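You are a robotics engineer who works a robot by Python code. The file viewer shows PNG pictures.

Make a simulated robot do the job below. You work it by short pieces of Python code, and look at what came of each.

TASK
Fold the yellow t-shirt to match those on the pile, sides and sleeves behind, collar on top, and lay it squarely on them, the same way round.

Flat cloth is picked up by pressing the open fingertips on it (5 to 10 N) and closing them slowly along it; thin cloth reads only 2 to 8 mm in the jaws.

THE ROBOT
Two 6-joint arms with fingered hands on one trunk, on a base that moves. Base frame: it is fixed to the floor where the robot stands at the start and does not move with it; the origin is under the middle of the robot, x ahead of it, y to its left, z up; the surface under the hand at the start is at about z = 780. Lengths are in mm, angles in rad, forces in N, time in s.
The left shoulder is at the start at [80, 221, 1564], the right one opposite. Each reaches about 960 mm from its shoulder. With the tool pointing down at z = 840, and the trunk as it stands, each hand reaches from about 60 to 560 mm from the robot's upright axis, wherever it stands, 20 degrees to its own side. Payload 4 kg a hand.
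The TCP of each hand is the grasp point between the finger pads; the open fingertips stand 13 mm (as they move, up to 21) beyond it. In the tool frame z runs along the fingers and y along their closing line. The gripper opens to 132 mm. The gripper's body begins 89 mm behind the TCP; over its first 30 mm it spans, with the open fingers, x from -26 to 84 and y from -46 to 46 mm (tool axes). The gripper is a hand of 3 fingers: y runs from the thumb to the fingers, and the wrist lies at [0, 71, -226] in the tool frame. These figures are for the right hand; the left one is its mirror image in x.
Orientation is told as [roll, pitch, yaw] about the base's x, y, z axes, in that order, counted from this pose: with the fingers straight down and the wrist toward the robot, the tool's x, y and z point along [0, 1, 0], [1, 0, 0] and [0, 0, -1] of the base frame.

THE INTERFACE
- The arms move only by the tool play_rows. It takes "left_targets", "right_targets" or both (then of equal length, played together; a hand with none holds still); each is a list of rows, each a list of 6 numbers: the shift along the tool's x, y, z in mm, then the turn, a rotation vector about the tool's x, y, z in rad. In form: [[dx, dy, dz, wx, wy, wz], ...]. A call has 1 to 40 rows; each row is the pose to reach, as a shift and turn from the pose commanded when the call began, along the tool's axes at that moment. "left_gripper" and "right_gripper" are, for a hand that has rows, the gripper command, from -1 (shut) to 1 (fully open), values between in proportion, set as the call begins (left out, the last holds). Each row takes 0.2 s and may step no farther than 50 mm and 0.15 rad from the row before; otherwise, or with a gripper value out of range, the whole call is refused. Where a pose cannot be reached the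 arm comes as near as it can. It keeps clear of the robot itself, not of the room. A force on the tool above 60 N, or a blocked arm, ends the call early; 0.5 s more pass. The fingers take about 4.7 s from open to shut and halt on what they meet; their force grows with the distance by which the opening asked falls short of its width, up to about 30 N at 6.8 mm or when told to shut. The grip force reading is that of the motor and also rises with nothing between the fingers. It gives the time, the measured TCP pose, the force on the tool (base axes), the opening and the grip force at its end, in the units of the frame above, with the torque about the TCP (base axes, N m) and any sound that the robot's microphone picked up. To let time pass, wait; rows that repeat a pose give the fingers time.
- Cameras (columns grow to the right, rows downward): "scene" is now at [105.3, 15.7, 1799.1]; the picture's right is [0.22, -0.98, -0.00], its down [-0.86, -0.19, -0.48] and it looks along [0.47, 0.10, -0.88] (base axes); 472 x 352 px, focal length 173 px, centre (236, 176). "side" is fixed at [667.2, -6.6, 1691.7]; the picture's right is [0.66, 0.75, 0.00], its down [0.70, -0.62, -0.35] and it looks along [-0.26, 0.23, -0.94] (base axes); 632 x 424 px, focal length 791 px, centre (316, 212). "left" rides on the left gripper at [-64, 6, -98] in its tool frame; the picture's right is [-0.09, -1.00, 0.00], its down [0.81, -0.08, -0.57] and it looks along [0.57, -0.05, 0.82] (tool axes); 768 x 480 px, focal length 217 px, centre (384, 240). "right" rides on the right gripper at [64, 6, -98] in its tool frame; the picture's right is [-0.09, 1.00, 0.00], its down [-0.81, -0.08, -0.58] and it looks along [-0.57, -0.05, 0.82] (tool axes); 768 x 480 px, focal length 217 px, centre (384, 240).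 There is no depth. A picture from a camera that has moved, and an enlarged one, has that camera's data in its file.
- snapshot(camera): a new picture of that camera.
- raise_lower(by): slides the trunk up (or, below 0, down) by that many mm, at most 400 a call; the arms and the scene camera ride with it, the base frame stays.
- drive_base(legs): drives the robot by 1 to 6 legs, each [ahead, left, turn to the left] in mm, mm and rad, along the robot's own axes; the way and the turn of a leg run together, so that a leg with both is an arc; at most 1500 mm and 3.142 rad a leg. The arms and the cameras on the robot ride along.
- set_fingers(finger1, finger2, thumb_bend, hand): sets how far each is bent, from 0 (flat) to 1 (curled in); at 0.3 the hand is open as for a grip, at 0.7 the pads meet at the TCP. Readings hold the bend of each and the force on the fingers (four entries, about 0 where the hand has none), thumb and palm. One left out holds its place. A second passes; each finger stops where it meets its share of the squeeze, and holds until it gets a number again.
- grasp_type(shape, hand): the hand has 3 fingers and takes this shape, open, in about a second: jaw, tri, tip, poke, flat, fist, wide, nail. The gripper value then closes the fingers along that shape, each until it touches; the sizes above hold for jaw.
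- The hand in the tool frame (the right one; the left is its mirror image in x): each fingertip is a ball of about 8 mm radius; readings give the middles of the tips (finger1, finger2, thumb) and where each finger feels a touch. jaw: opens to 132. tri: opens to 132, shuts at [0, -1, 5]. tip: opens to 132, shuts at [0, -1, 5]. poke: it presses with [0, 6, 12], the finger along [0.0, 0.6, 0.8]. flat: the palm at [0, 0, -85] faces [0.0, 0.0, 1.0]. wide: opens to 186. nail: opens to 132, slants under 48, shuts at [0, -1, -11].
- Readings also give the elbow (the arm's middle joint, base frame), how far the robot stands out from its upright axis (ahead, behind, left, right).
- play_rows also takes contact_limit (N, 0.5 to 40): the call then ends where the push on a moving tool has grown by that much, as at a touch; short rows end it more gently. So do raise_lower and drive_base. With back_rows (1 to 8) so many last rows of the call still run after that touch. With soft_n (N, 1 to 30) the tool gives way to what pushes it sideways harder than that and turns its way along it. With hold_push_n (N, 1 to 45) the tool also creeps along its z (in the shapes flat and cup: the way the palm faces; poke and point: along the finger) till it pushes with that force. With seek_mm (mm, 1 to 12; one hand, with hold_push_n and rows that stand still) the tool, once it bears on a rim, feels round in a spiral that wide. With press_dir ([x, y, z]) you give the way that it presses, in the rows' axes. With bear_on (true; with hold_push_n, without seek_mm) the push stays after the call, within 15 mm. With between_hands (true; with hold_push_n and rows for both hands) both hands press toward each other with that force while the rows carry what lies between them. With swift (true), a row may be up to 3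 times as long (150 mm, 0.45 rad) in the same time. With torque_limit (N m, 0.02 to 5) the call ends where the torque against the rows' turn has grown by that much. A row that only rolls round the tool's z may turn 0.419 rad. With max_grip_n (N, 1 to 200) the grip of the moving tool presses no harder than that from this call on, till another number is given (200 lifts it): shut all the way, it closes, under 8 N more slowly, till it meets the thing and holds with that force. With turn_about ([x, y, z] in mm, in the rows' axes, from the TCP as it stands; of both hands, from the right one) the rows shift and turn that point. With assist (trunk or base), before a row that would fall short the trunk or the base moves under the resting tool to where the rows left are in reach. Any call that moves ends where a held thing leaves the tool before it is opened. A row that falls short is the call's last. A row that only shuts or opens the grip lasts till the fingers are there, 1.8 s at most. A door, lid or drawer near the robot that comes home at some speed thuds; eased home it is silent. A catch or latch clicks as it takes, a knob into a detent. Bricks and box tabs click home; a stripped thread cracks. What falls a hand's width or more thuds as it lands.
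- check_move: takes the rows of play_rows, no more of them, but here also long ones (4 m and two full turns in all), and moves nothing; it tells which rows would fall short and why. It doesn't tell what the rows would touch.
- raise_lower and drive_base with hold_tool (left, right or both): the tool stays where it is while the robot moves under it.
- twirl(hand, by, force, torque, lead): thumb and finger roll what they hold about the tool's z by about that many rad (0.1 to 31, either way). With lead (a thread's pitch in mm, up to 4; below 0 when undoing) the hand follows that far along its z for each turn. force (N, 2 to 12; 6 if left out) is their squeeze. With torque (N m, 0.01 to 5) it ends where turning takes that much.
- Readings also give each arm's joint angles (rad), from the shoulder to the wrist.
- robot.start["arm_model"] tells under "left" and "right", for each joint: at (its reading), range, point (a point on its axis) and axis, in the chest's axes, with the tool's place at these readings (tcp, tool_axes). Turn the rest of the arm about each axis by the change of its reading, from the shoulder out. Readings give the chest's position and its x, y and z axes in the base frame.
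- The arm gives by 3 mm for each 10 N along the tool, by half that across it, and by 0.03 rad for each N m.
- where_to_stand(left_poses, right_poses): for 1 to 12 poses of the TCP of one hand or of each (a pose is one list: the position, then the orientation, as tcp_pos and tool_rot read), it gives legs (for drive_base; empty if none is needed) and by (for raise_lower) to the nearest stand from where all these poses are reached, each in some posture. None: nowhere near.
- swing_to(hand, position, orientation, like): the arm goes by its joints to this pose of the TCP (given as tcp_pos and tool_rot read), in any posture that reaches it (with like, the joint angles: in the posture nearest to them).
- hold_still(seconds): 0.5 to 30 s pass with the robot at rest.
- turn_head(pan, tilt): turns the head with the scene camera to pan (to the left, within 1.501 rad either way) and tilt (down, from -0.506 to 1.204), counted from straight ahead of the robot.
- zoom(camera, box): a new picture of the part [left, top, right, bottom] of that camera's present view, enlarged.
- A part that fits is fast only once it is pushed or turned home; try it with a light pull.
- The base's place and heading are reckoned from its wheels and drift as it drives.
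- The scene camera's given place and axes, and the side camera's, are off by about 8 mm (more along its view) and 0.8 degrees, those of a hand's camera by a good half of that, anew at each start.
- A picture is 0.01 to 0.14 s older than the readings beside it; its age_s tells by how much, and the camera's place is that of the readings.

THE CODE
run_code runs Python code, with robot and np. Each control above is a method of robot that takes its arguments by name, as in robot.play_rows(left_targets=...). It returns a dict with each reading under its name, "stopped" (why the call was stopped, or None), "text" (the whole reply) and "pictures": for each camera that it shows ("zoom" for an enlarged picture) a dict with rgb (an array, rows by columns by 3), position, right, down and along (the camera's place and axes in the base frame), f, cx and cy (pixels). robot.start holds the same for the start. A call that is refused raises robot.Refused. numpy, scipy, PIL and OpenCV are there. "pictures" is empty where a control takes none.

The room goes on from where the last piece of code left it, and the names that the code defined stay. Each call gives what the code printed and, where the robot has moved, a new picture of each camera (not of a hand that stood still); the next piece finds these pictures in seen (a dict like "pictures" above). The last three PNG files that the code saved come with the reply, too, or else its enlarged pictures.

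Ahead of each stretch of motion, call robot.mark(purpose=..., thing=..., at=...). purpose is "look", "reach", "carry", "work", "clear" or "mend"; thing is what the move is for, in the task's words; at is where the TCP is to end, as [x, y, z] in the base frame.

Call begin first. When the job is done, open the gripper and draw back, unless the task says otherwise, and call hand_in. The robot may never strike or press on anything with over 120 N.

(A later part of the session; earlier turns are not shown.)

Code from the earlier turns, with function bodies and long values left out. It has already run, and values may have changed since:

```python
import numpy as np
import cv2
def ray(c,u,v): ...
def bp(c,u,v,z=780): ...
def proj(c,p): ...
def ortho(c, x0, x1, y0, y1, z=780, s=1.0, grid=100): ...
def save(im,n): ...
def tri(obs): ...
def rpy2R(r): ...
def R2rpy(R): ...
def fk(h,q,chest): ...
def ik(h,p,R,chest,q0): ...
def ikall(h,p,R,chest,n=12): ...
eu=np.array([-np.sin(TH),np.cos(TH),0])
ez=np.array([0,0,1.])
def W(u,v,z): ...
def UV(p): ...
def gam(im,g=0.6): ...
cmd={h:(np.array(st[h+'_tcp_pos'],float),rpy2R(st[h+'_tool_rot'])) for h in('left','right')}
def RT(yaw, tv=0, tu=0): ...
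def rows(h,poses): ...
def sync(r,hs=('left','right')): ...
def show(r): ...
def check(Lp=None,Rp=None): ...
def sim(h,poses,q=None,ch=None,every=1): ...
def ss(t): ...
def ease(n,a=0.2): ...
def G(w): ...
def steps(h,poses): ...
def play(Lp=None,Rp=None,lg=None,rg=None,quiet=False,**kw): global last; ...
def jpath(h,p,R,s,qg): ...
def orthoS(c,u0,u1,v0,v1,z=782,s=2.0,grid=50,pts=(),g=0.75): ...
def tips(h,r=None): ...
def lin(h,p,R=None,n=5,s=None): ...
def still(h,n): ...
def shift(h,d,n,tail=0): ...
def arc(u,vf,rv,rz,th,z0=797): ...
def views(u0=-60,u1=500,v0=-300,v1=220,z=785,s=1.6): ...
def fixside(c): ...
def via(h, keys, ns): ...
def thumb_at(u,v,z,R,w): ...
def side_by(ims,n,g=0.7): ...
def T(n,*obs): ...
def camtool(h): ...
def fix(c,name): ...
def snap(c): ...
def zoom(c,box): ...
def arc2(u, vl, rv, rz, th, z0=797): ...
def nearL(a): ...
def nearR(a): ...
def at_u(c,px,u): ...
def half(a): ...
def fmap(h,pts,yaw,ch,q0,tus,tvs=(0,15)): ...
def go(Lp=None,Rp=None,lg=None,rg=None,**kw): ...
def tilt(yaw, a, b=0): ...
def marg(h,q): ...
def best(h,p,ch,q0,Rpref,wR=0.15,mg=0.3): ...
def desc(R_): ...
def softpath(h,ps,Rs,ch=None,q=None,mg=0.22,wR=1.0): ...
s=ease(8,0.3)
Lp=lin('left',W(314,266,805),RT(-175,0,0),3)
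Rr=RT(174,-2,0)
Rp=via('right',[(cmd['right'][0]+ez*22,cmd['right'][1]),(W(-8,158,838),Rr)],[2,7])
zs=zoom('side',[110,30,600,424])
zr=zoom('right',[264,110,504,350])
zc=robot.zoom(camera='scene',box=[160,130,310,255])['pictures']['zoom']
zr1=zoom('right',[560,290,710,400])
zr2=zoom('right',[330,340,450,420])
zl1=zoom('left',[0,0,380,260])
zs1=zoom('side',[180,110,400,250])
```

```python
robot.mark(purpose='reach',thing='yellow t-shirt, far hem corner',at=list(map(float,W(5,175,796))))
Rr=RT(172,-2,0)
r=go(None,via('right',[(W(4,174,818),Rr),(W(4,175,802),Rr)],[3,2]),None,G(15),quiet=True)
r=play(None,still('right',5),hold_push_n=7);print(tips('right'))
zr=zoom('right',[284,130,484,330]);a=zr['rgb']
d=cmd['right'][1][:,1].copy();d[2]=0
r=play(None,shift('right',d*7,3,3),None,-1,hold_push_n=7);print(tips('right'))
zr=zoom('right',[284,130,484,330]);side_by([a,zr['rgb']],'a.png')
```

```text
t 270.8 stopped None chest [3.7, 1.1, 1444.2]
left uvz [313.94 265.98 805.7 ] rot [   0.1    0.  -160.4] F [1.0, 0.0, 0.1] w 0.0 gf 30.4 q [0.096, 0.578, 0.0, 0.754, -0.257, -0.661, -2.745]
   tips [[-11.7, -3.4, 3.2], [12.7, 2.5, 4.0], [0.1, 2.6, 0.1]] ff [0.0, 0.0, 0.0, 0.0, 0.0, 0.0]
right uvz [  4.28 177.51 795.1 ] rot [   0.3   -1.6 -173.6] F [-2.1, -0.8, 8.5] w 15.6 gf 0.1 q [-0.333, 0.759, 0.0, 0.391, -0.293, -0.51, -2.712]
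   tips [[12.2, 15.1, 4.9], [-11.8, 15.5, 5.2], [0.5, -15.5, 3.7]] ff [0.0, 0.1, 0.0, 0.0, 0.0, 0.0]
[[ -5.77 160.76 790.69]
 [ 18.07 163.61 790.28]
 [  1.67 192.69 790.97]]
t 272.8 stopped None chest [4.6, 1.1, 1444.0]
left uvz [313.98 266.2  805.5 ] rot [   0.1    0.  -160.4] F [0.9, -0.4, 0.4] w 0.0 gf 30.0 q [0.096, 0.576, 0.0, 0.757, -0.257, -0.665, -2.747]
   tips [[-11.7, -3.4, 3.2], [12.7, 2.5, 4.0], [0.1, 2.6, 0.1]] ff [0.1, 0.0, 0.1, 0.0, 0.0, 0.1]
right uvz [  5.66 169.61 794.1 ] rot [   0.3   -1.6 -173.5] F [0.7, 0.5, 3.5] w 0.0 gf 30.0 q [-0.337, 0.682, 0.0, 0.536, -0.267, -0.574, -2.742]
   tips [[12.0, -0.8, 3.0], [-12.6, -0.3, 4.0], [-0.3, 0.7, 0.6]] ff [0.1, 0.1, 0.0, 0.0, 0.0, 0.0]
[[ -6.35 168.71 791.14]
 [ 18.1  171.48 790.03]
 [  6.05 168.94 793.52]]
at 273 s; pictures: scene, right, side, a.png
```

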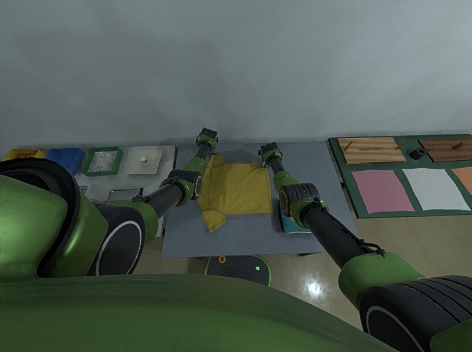

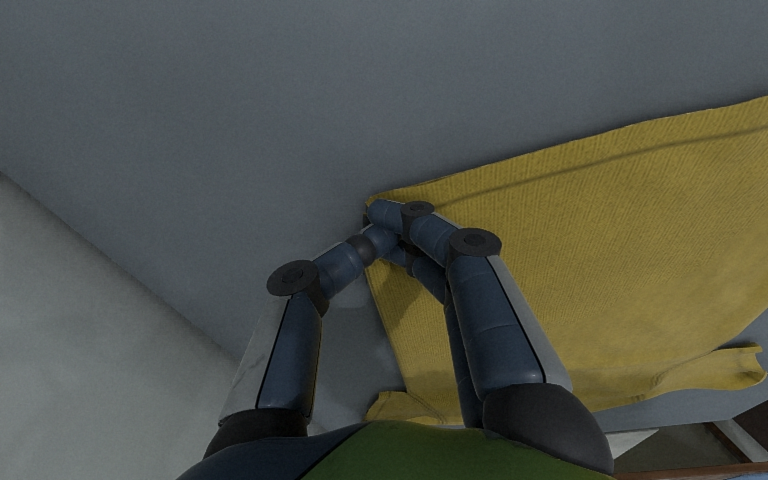

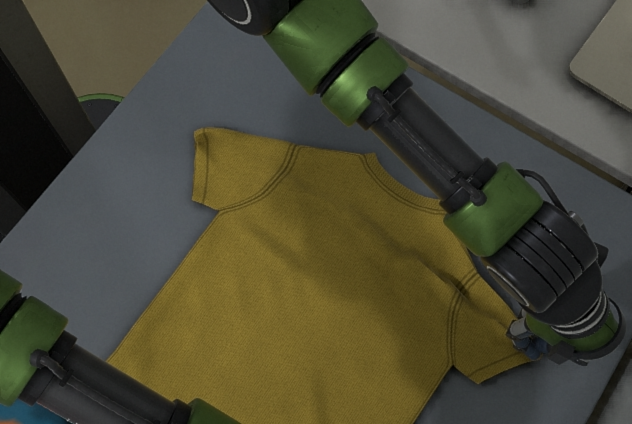

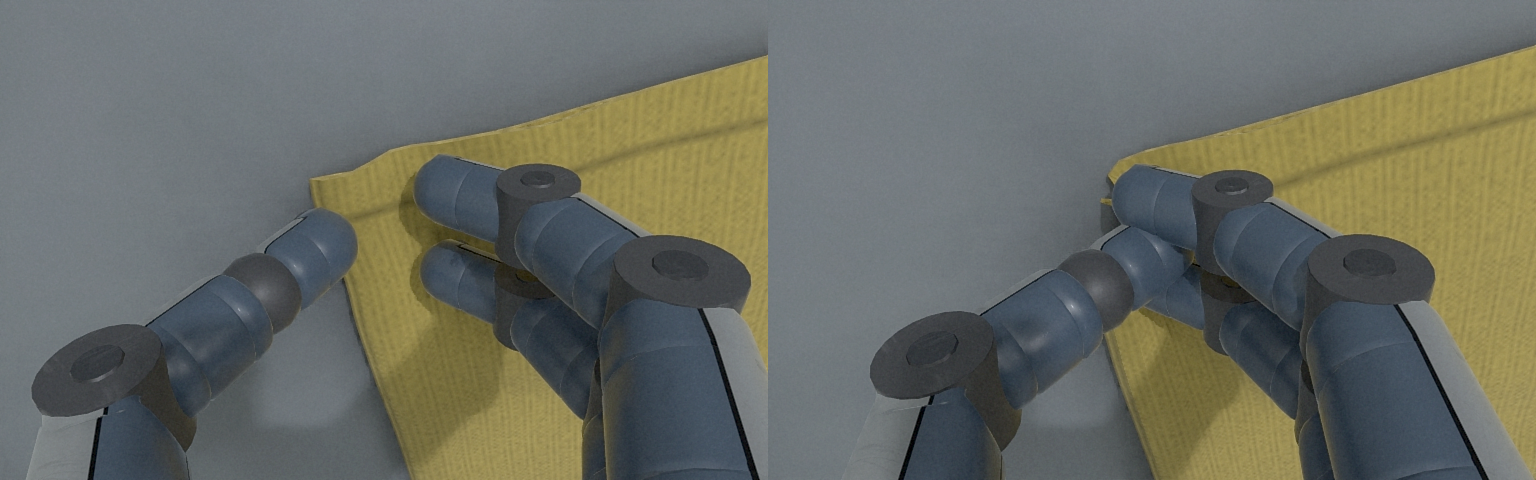

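```python
robot.mark(purpose='work',thing='yellow t-shirt, far side and sleeve folded behind',at=list(map(float,W(5,87,815))))
r=go(lin('left',W(314,262,840),RT(-175,0,0),3),lin('right',W(5,163,818),RT(172,0,0),3))
zr=zoom('right',[264,110,504,350]);zl=zoom('left',[264,110,504,350]);side_by([zl['rgb'],zr['rgb']],'a.png')
```

```text
t 274.2 stopped None chest [5.1, 1.0, 1444.1]
left uvz [314.21 262.44 840.4 ] rot [   0.1    0.  -160.4] F [1.3, -0.5, -0.4] w 0.0 gf 29.8 q [0.096, 0.517, 0.0, 0.965, -0.218, -0.806, -2.798]
   tips [[-11.7, -3.4, 3.2], [12.7, 2.5, 4.0], [0.1, 2.6, 0.1]] ff [0.0, 0.1, 0.0, 0.1, 0.0, 0.0]
right uvz [  4.08 160.75 816.5 ] rot [  -0.1   -0.3 -173.9] F [0.1, 0.4, -0.1] w 0.0 gf 29.9 q [-0.337, 0.559, 0.0, 0.824, -0.223, -0.712, -2.791]
   tips [[12.0, -0.8, 3.0], [-11.6, 0.2, 3.2], [-0.3, 0.7, 0.6]] ff [0.0, 0.0, 0.0, 0.0, 0.0, 0.1]
at 274 s; pictures: scene, right, left, side, a.png
```

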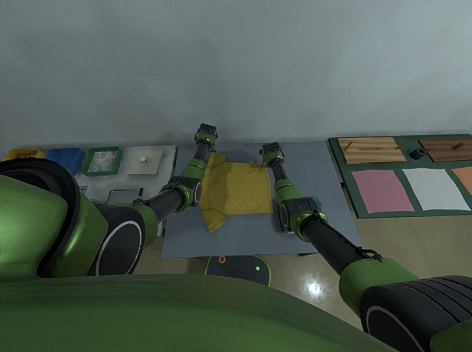

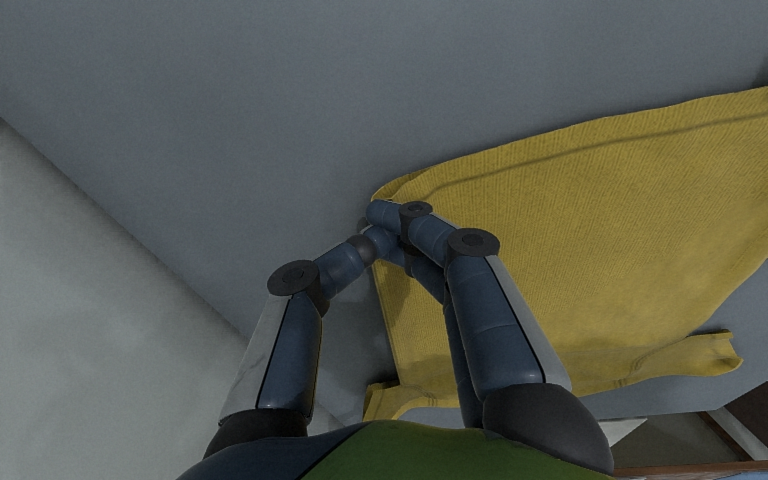

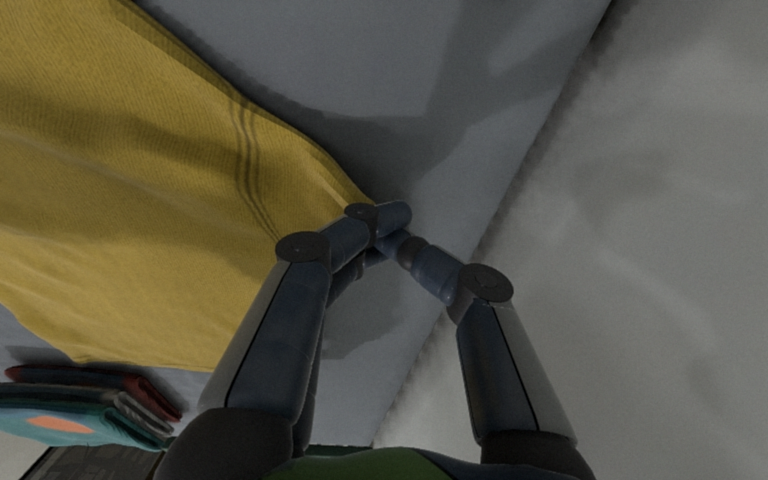

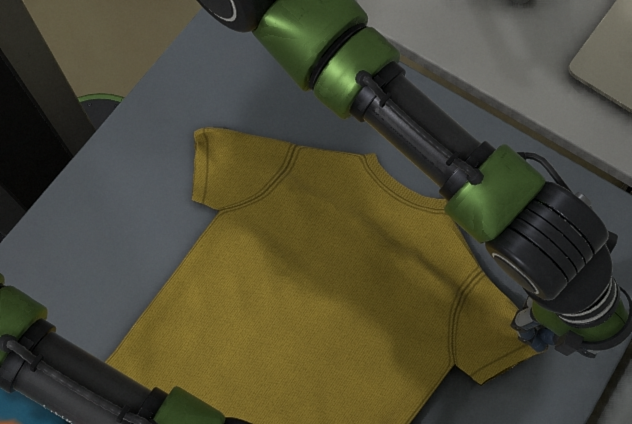

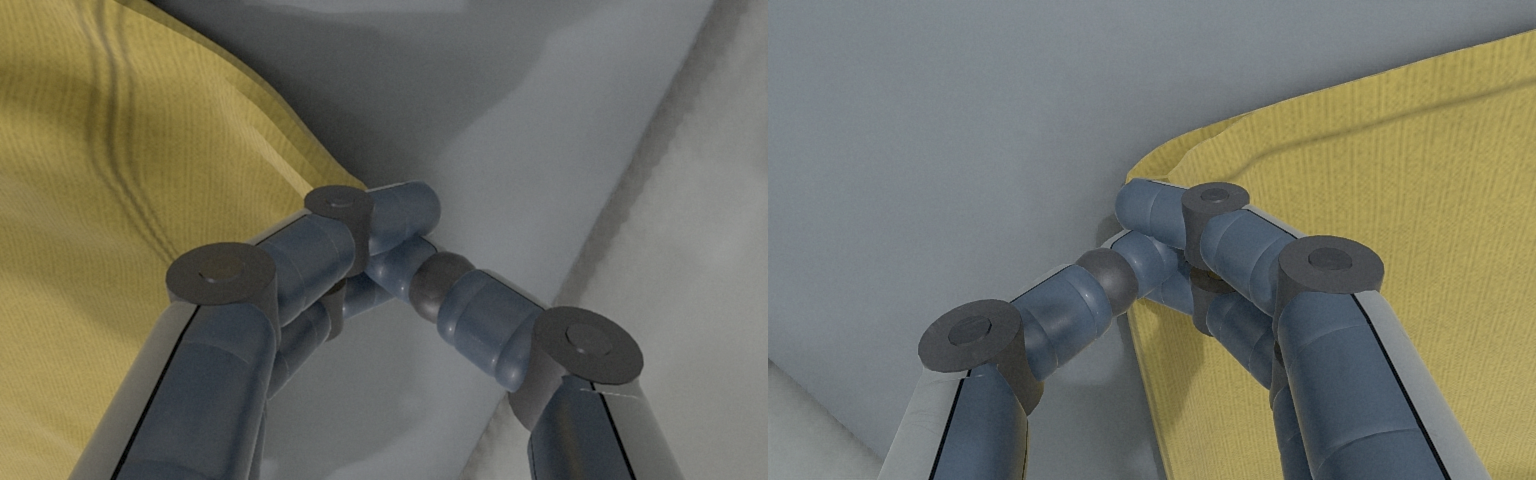

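```python
Lp=via('left',[(W(314,213,897),RT(-175,6,0)),(W(314,120,930),RT(-175,20,0)),(W(314,30,897),RT(-175,35,0)),(W(314,-18,822),RT(-175,45,0))],[4,5,5,5])
Rp=via('right',[(W(4,144,838),RT(171,6,0)),(W(3,119,848),RT(170,20,0)),(W(3,97,838),RT(169,35,0)),(W(3,84,817),RT(168,45,0))],[4,5,5,5])
sim('left',Lp,every=6);sim('right',Rp,every=6)
r=go(Lp,Rp)
if r:
    zs=zoom('side',[110,30,600,424])
    save(orthoS(zs,-20,520,-290,300,z=790,s=1.7),'a.png')
    zc=robot.zoom(camera='scene',box=[165,135,305,245])['pictures']['zoom']
    save(gam(cv2.resize(zc['rgb'],None,fx=2,fy=2,interpolation=cv2.INTER_CUBIC),0.7),'c.png')
```

```text
left 0 err 0.0 [ 0.09  0.5   1.   -0.21 -0.82 -2.81] tcp [314. 257. 847.] wrist [ 308.  184. 1072.]
left 6 err 0.0 [ 0.04  0.07  1.75 -0.28 -0.93 -2.77] tcp [314. 159. 923.] wrist [ 308.   36. 1125.]
left 12 err 0.0 [-0.11 -0.38  1.99 -0.85 -0.55 -2.19] tcp [314.  44. 906.] wrist [ 308. -136. 1059.]
left 18 err 0.0 [-0.32 -0.49  1.67 -1.93 -0.67 -0.99] tcp [314. -18. 822.] wrist [ 308. -227.  932.]
right 0 err 0.0 [-0.34  0.56  0.82 -0.23 -0.7  -2.78] tcp [  5. 161. 821.] wrist [  15.   89. 1046.]
right 6 err 0.0 [-0.35  0.27  1.27 -0.32 -0.65 -2.69] tcp [  3. 129. 846.] wrist [  15.    7. 1048.]
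right 12 err 0.0 [-0.38  0.05  1.4  -0.89 -0.32 -2.09] tcp [  3. 101. 841.] wrist [ 16. -79. 994.]
right 18 err 0.0 [-0.4  -0.01  1.26 -2.19 -0.35 -0.74] tcp [  3.  84. 817.] wrist [  18. -124.  928.]
t 278.9 stopped None chest [1.5, 0.5, 1444.2]
left uvz [312.25 -18.01 822.4 ] rot [   5.2   44.9 -158.2] F [2.6, 0.0, 0.0] w 0.0 gf 30.3 q [-0.335, -0.494, 0.0, 1.677, -1.923, -0.693, -0.997]
   tips [[-11.7, -3.4, 3.2], [12.1, 1.1, 4.1], [0.1, 2.6, 0.1]] ff [0.0, 0.0, 0.1, 0.0, 0.0, 0.1]
right uvz [  2.37  81.92 816.5 ] rot [-11.6  43.4 177.5] F [0.6, 0.0, -1.4] w 3.8 gf 3.3 q [-0.403, -0.016, 0.0, 1.279, -2.159, -0.351, -0.775]
   tips [[12.5, 3.7, 2.9], [-11.8, 3.5, 3.8], [0.6, -4.1, -1.2]] ff [0.0, 0.0, 0.0, 0.0, 0.1, 0.0]
at 279 s; pictures: scene, right, left, side, a.png, c.png
```

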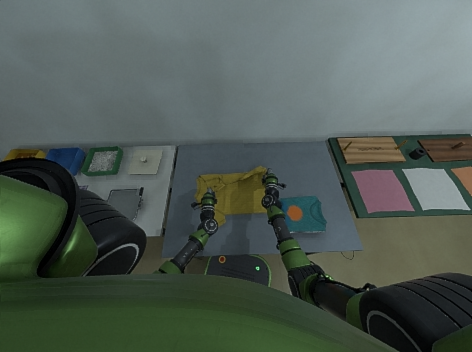

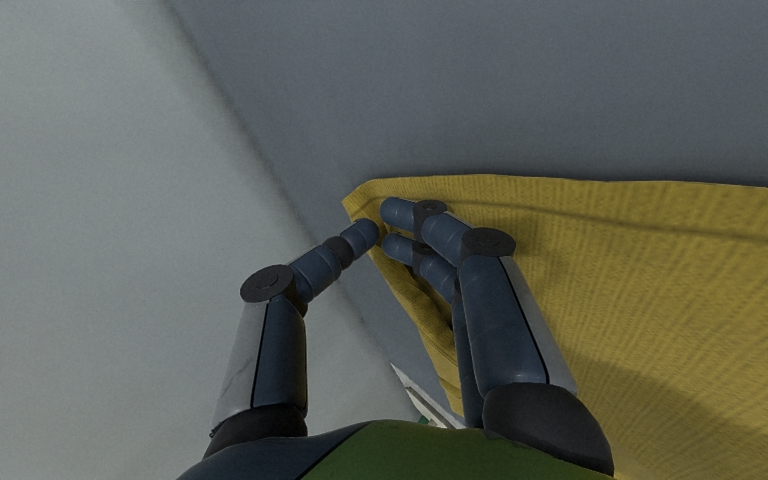

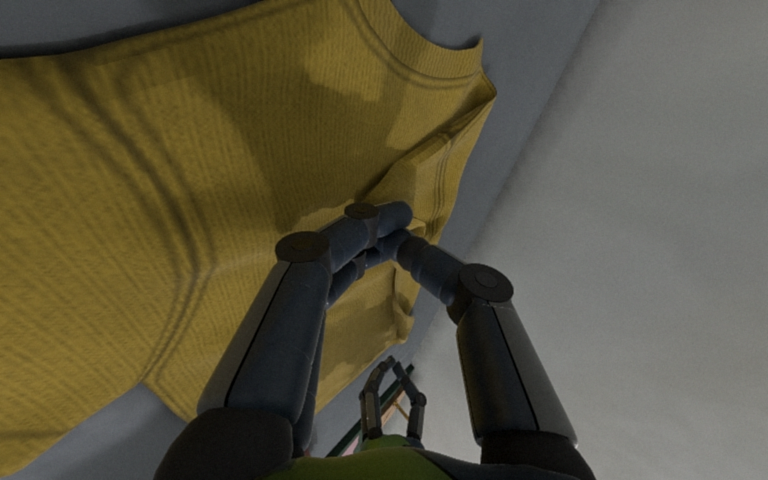

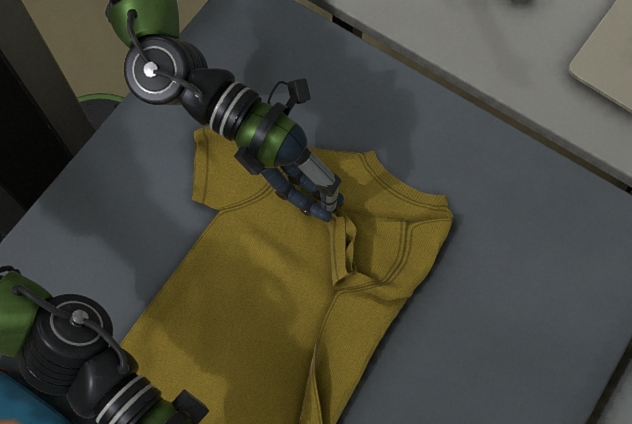

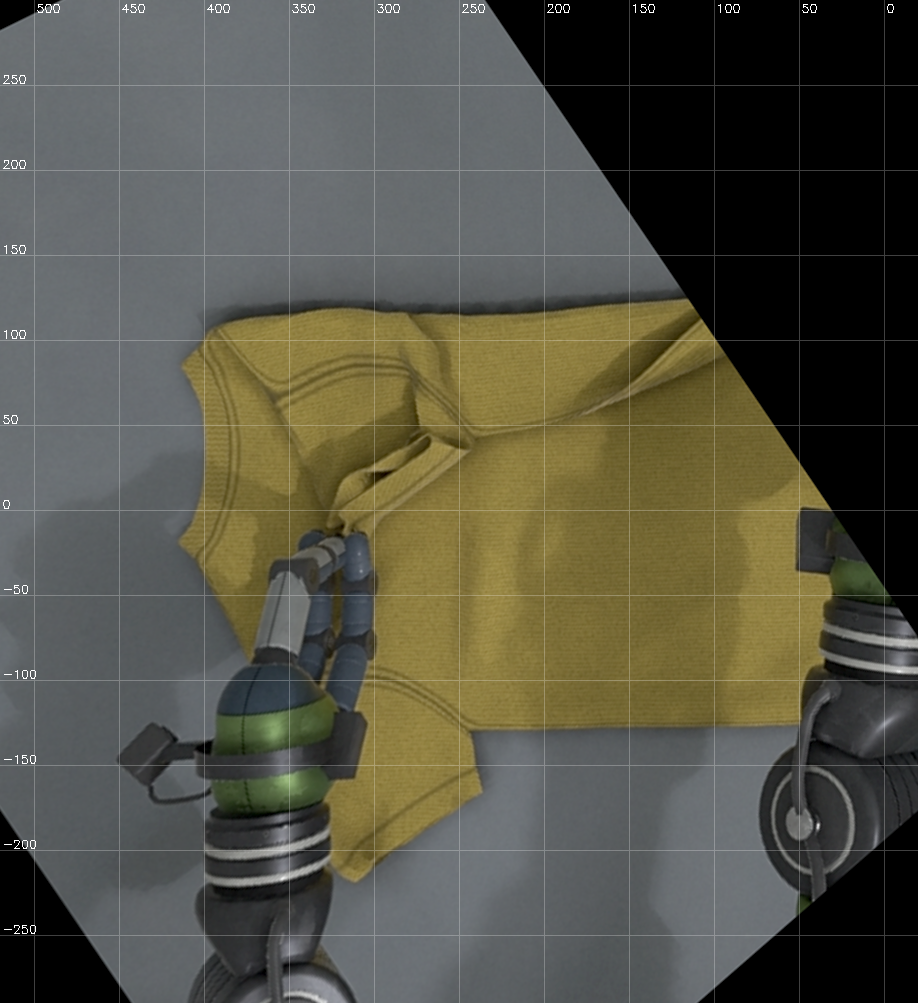

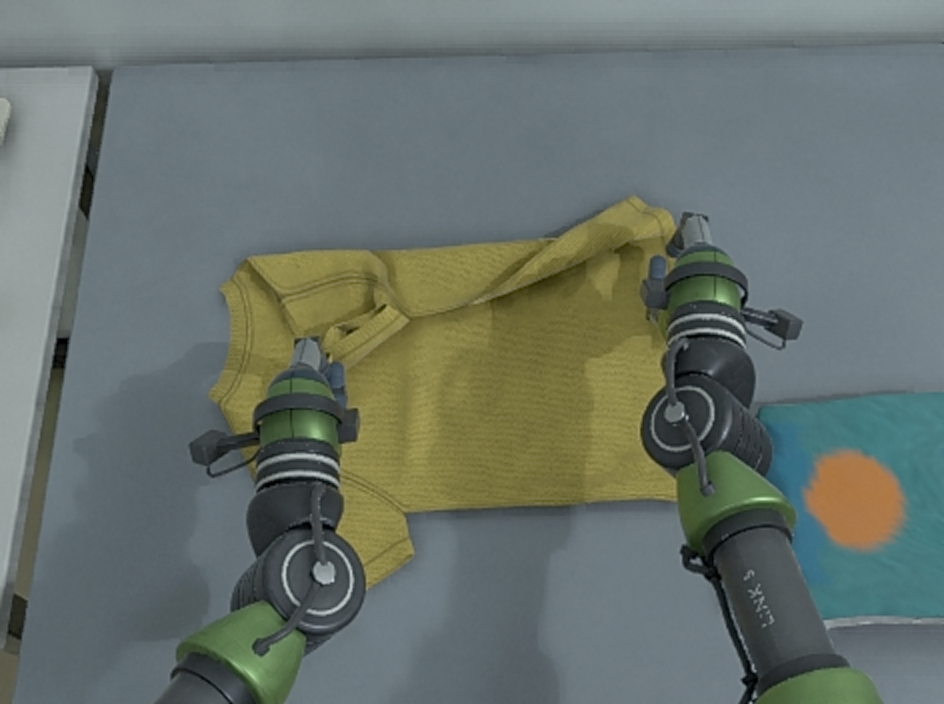

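```python
zr=zoom('right',[320,160,480,420]);zl=zoom('left',[350,280,450,400]);zc=robot.zoom(camera='scene',box=[236,156,280,190])['pictures']['zoom']
save(gam(zr['rgb'],0.6),'a.png');save(gam(zl['rgb'],0.55),'b.png');save(gam(cv2.resize(zc['rgb'],None,fx=2,fy=2,interpolation=cv2.INTER_CUBIC),0.7),'c.png')
```

```text
at 279 s; pictures: a.png, b.png, c.png
```

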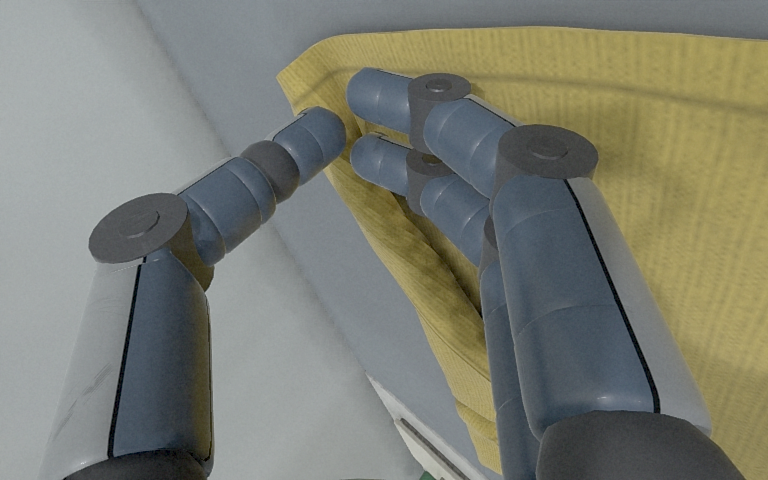

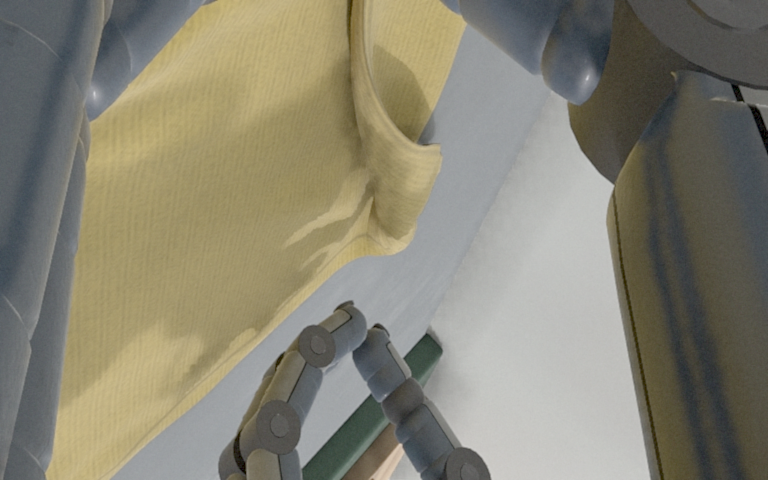

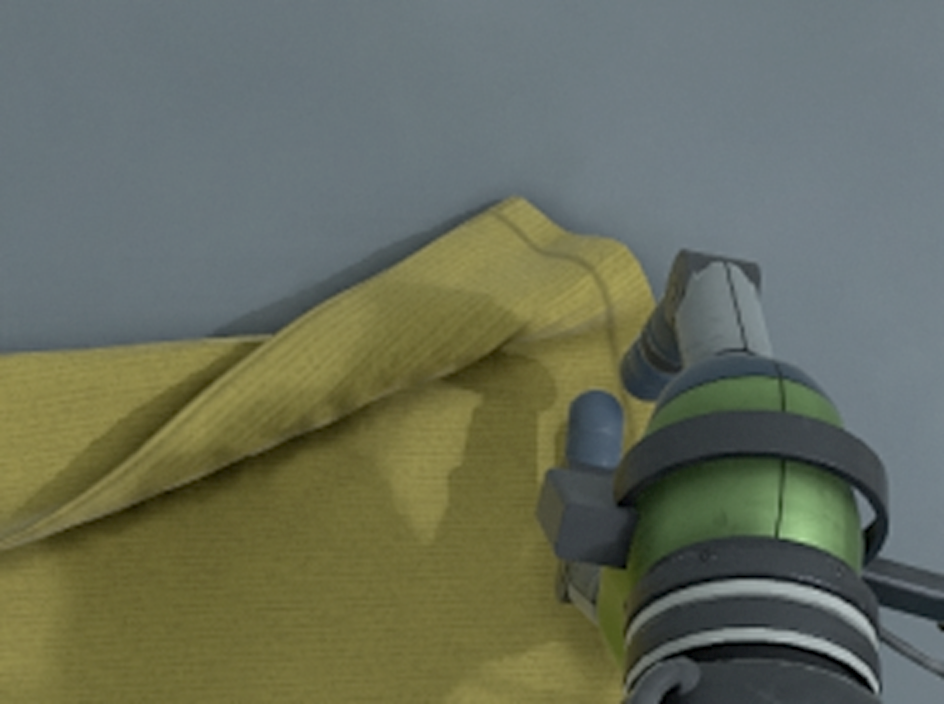

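```python
T('corner',(zr,277,75),(zl,440,147))
T('corner',(zr,277,75),(zc,518/2,197/2))
T('corner',(zl,440,147),(zc,518/2,197/2))
T('hem bend',(zr,322,41),(zc,622/2,243/2))
T('hem bend',(zl,400,252),(zc,622/2,243/2))
T('hem bend',(zl,400,252),(zr,322,41))
for p in [(380,34),(540,27),(768,41)]: print(UV(bp(zr,*p,784)))
for p in [(355,259),(250,350),(120,470)]: print(UV(bp(zl,*p,784)))
for z in (795,805,815): print(z,UV(bp(zc,270/2,337/2,z)),UV(bp(zc,400/2,262/2,z)),UV(bp(zc,500/2,345/2,z)))
```

```text
corner [ 12.5  183.72 781.9 ] [1.3, 1.3]
corner [ 16.75 175.51 779.  ] [7.9, 7.9]
corner [ 26.1  169.11 785.7 ] [4.1, 4.1]
hem bend [ -4.73 154.4  769.2 ] [4.3, 4.3]
hem bend [ -1.08 135.51 803.8 ] [1.8, 1.8]
hem bend [ -9.93 132.55 792.9 ] [10.4, 10.4]
[-15.36  93.46 784.  ]
[-18.76  39.09 784.  ]
[-16.84  -0.35 784.  ]
[-33.39 132.54 784.  ]
[-25.63  60.79 784.  ]
[-26.4   -7.03 784.  ]
795 [101.15 114.44 795.  ] [ 62.16 138.18 795.  ] [ 35.99 109.88 795.  ]
805 [102.14 108.72 805.  ] [ 63.59 132.19 805.  ] [ 37.71 104.21 805.  ]
815 [103.12 103.01 815.  ] [ 65.02 126.21 815.  ] [ 39.43  98.55 815.  ]
at 279 s; pictures: none, as the robot has not moved
```

```python
robot.mark(purpose='mend',thing='yellow t-shirt, far hem corner',at=list(map(float,W(19,153,796))))
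Rr=RT(168,-2,0)
Rp=via('right',[(W(10,120,846),RT(168,22,0)),(W(19,153,828),Rr)],[5,5])
r=go(None,Rp,None,G(21))
zr=zoom('right',[264,110,504,350]);save(orthoS(zr,-40,80,100,210,z=786,s=6,grid=10),'a.png')
zl=zoom('left',[350,280,450,400]);save(gam(np.hstack([zl['rgb'],zr['rgb']]),0.6),'b.png')
```

```text
t 282.1 stopped None chest [2.6, 0.9, 1444.1]
left uvz [312.47 -18.06 822.5 ] rot [   5.2   44.9 -158.3] F [2.3, -0.2, 0.0] w 0.0 gf 29.7 q [-0.337, -0.496, 0.0, 1.681, -1.923, -0.695, -0.997]
   tips [[-11.7, -3.4, 3.2], [12.1, 1.1, 4.1], [0.1, 2.6, 0.1]] ff [0.1, 0.1, 0.0, 0.0, 0.1, 0.0]
right uvz [ 17.84 150.82 827.1 ] rot [   0.4   -2.3 -177.9] F [-0.3, -0.5, 0.2] w 22.0 gf 0.0 q [-0.37, 0.555, 0.0, 0.866, -0.288, -0.81, -2.677]
   tips [[11.5, 18.8, 4.7], [-12.1, 18.1, 5.4], [-0.3, -20.5, 3.1]] ff [0.0, 0.1, 0.1, 0.0, 0.0, 0.0]
at 282 s; pictures: scene, right, side, a.png, b.png
```

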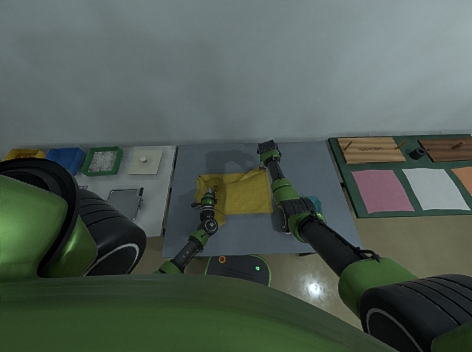

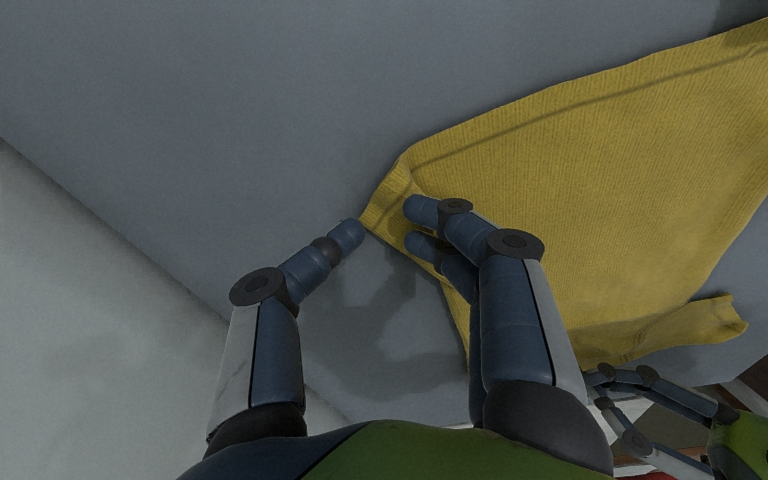

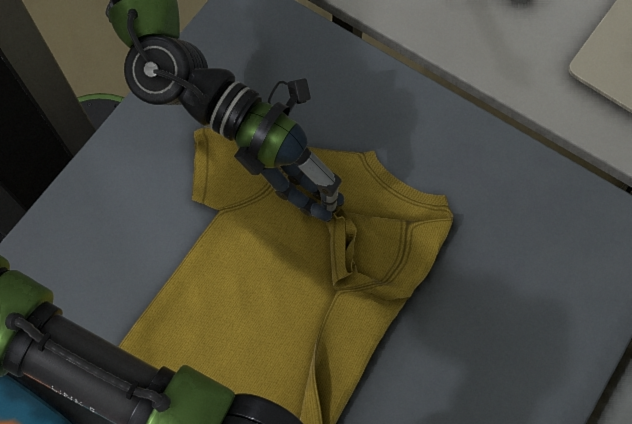

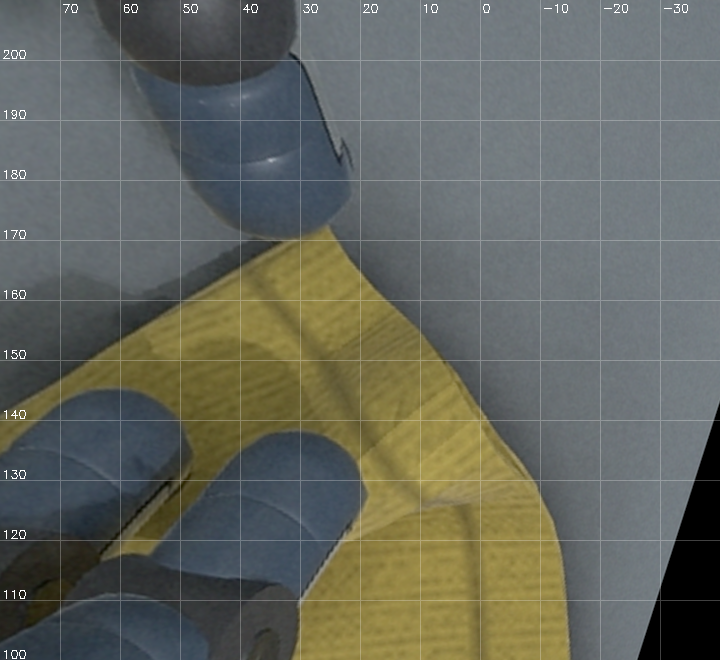

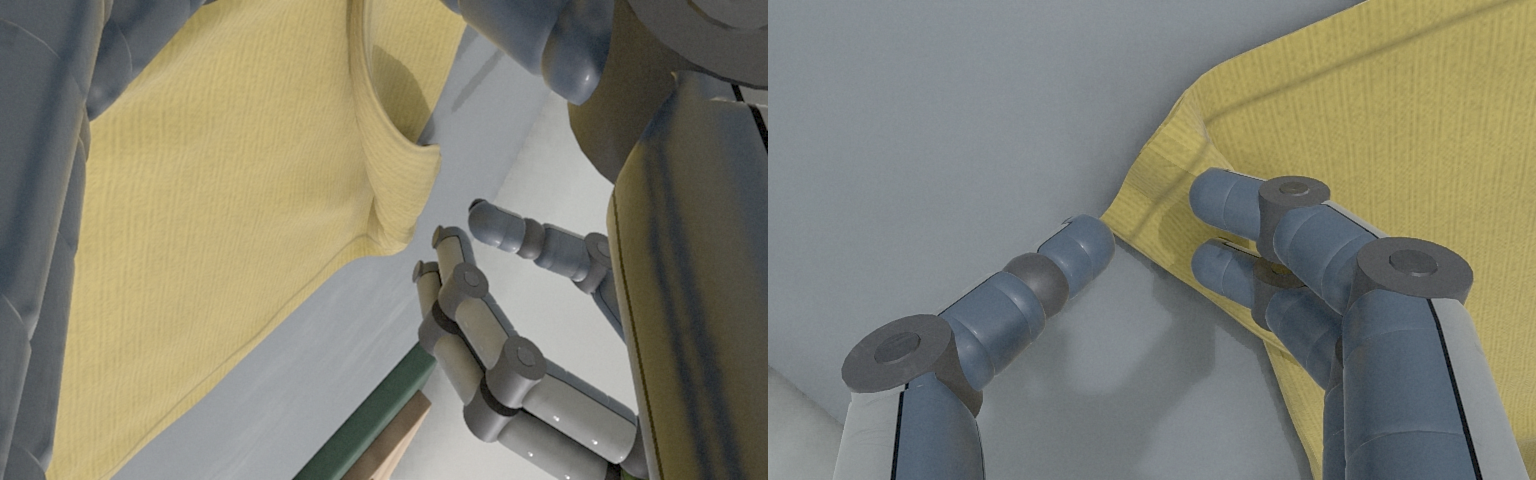

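```python
T('corner',(zr,1103-768,217),(zl,440,147))
Rr=RT(171,-2,0)
r=go(None,via('right',[(W(25,149,812),Rr),(W(25,149,802),Rr)],[2,2]),None,G(18),quiet=True)
r=play(None,still('right',5),hold_push_n=7);print(tips('right'))
zr=zoom('right',[284,130,484,330]);zl=zoom('left',[350,280,450,400]);side_by([zl['rgb'],zr['rgb']],'a.png',0.6)
```

```text
corner [ 26.05 172.19 786.3 ] [1.6, 1.6]
t 284.9 stopped None chest [1.5, 0.8, 1444.2]
left uvz [312.52 -18.26 822.5 ] rot [   5.2   44.9 -158.2] F [2.2, 0.1, -0.2] w 0.0 gf 29.7 q [-0.337, -0.494, 0.0, 1.679, -1.923, -0.693, -0.997]
   tips [[-11.7, -3.4, 3.2], [12.1, 1.1, 4.1], [0.1, 2.6, 0.1]] ff [0.0, 0.0, 0.1, 0.0, 0.0, 0.0]
right uvz [ 24.54 147.57 796.4 ] rot [   0.4   -2.2 -175.1] F [-1.1, -0.7, 6.5] w 17.5 gf 0.1 q [-0.377, 0.59, 0.0, 0.709, -0.293, -0.681, -2.683]
   tips [[12.6, 16.8, 4.9], [-11.8, 16.9, 4.7], [-0.4, -16.6, 4.0]] ff [0.0, 0.0, 0.0, 0.0, 0.0, 0.0]
[[ 14.81 128.78 792.23]
 [ 38.91 132.62 792.26]
 [ 22.25 163.85 791.77]]
at 285 s; pictures: scene, right, side, a.png
```

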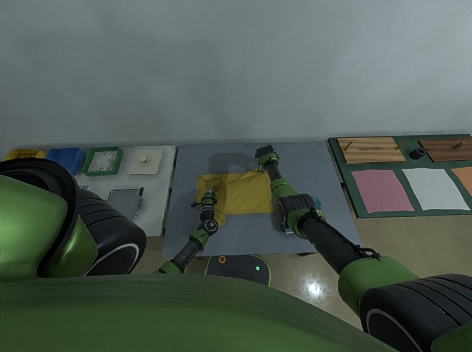

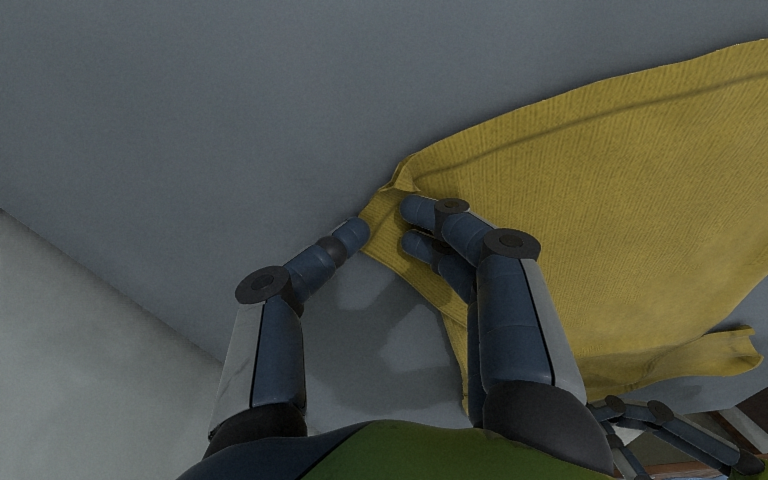

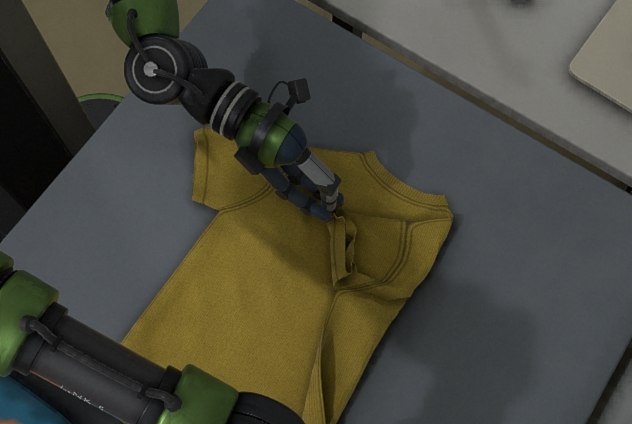

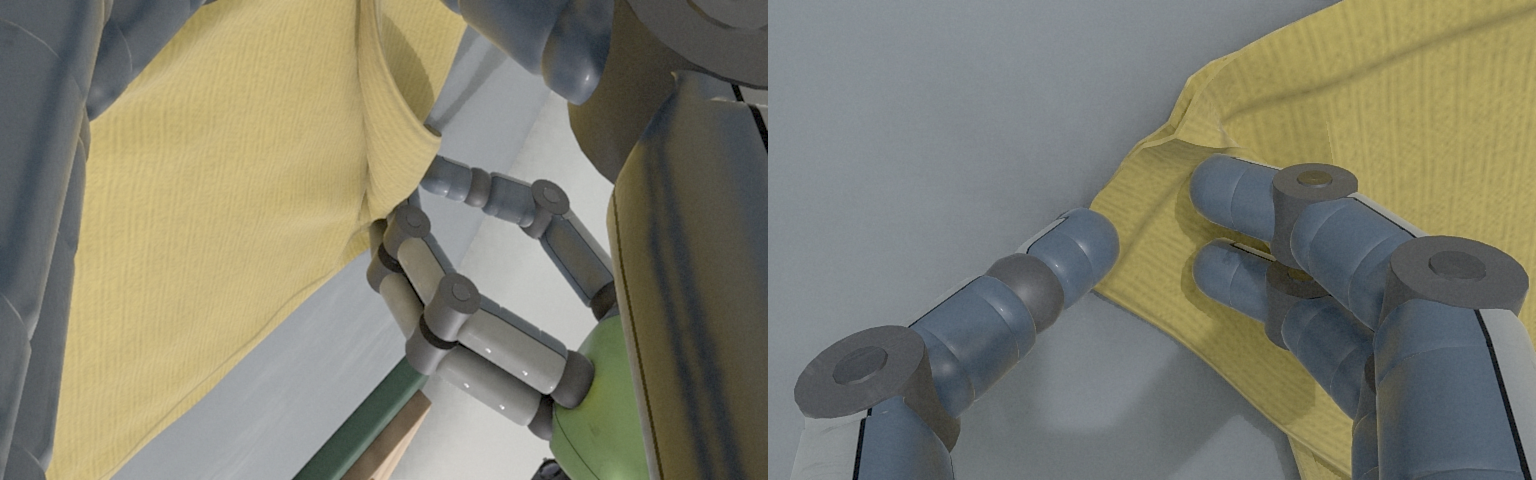

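```python
r=play(None,still('right',6),None,-1,hold_push_n=7);print(tips('right'))
robot.mark(purpose='work',thing='yellow t-shirt, far hem corner folded behind',at=list(map(float,W(3,90,813))))
r=go(None,lin('right',W(17,138,826),RT(171,5,0),3))
zr=zoom('right',[264,110,504,350]);zl=zoom('left',[350,280,450,400]);side_by([zl['rgb'],zr['rgb']],'a.png',0.6)
```

```text
t 287.7 stopped None chest [1.4, 1.0, 1444.2]
left uvz [312.64 -18.33 822.5 ] rot [   5.2   44.9 -158.2] F [2.5, 0.0, 0.1] w 0.0 gf 29.7 q [-0.337, -0.494, 0.0, 1.679, -1.923, -0.693, -0.997]
   tips [[-11.7, -3.4, 3.2], [12.1, 1.1, 4.1], [0.1, 2.6, 0.1]] ff [0.1, 0.0, 0.0, 0.0, 0.0, 0.1]
right uvz [ 24.45 147.13 793.5 ] rot [   0.5   -2.3 -175.1] F [-1.0, -0.1, 6.6] w 0.0 gf 29.8 q [-0.377, 0.595, 0.0, 0.691, -0.297, -0.67, -2.677]
   tips [[12.2, -1.6, 2.8], [-12.2, -2.9, 3.0], [0.5, 2.8, 0.2]] ff [0.1, 0.0, 0.1, 0.0, 0.1, 0.0]
[[ 12.14 146.63 790.75]
 [ 36.01 151.83 790.28]
 [ 24.4  144.28 793.42]]
t 288.9 stopped None chest [2.7, 0.8, 1444.1]
left uvz [312.37 -17.67 822.3 ] rot [   5.2   44.9 -158.3] F [2.2, -0.3, -0.2] w 0.0 gf 29.6 q [-0.335, -0.494, 0.0, 1.679, -1.923, -0.693, -0.997]
   tips [[-11.7, -3.4, 3.2], [12.1, 1.1, 4.1], [0.1, 2.6, 0.1]] ff [0.1, 0.1, 0.0, 0.1, 0.0, 0.0]
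right uvz [ 16.69 137.02 823.1 ] rot [  -0.9    4.9 -174.7] F [0.0, 0.2, -0.3] w 0.0 gf 30.3 q [-0.368, 0.403, 0.0, 1.07, -0.278, -0.723, -2.724]
   tips [[12.2, -1.6, 2.8], [-12.2, -2.9, 3.0], [0.5, 2.8, 0.2]] ff [0.1, 0.0, 0.0, 0.1, 0.0, 0.0]
at 289 s; pictures: scene, right, side, a.png
```

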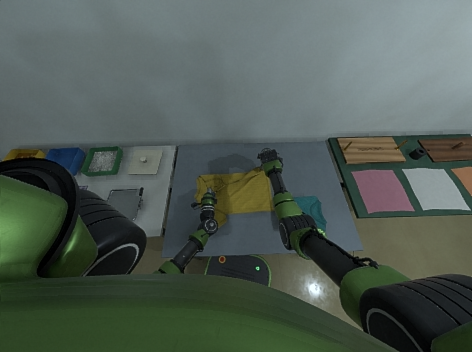

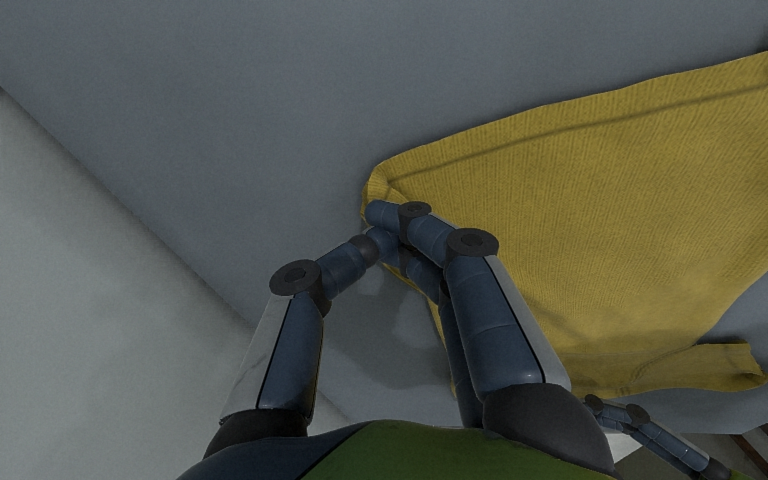

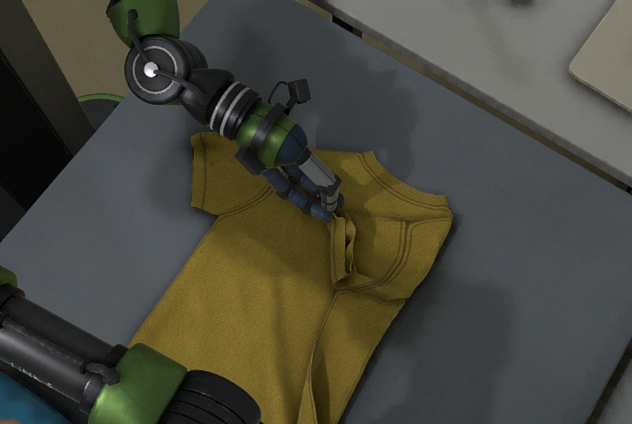

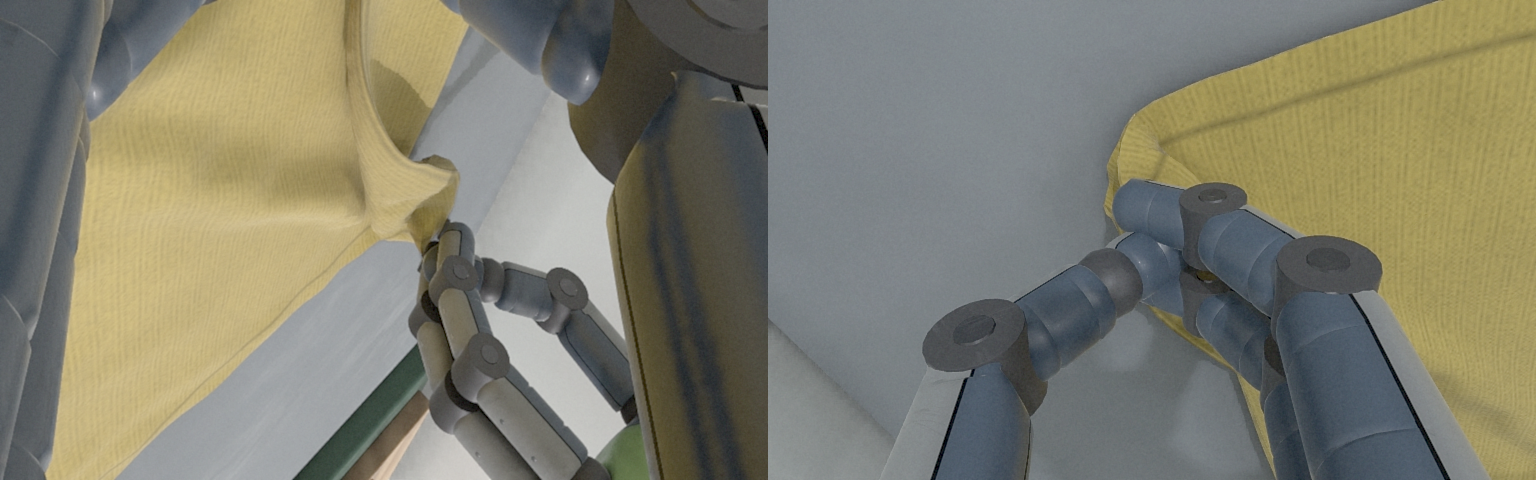

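```python
Rp=via('right',[(W(9,116,848),RT(170,12,0)),(W(2,86,842),RT(169,25,0)),(W(-2,62,812),RT(168,35,0))],[3,3,4])
r=go(None,Rp)
zr=zoom('right',[264,110,504,420]);zl=zoom('left',[330,280,450,400]);side_by([zl['rgb'],zr['rgb']],'a.png',0.6)
zc=robot.zoom(camera='scene',box=[180,145,290,230])['pictures']['zoom']
save(gam(cv2.resize(zc['rgb'],None,fx=2,fy=2,interpolation=cv2.INTER_CUBIC),0.7),'c.png')
zs=zoom('side',[110,30,600,424])
save(orthoS(zs,-20,460,-250,200,z=790,s=2),'b.png')
```

```text
t 291.7 stopped None chest [1.5, 0.5, 1444.1]
left uvz [312.25 -18.01 822.5 ] rot [   5.2   44.9 -158.3] F [2.1, -0.7, 0.2] w 0.0 gf 30.1 q [-0.335, -0.494, 0.0, 1.679, -1.923, -0.691, -0.997]
   tips [[-11.7, -3.4, 3.2], [12.1, 1.1, 4.1], [0.1, 2.6, 0.1]] ff [0.0, 0.0, 0.1, 0.0, 0.1, 0.0]
right uvz [ -2.21  61.27 808.8 ] rot [ -8.7  34.1 179.6] F [0.9, 0.2, -1.4] w 0.0 gf 3.0 q [-0.382, -0.044, 0.0, 1.389, -1.377, -0.264, -1.567]
   tips [[11.8, 0.5, 4.6], [-11.9, 0.5, 2.2], [0.0, -0.5, 0.1]] ff [0.1, 0.0, 0.1, 0.0, 0.1, 0.1]
at 292 s; pictures: scene, right, side, a.png, c.png, b.png
```

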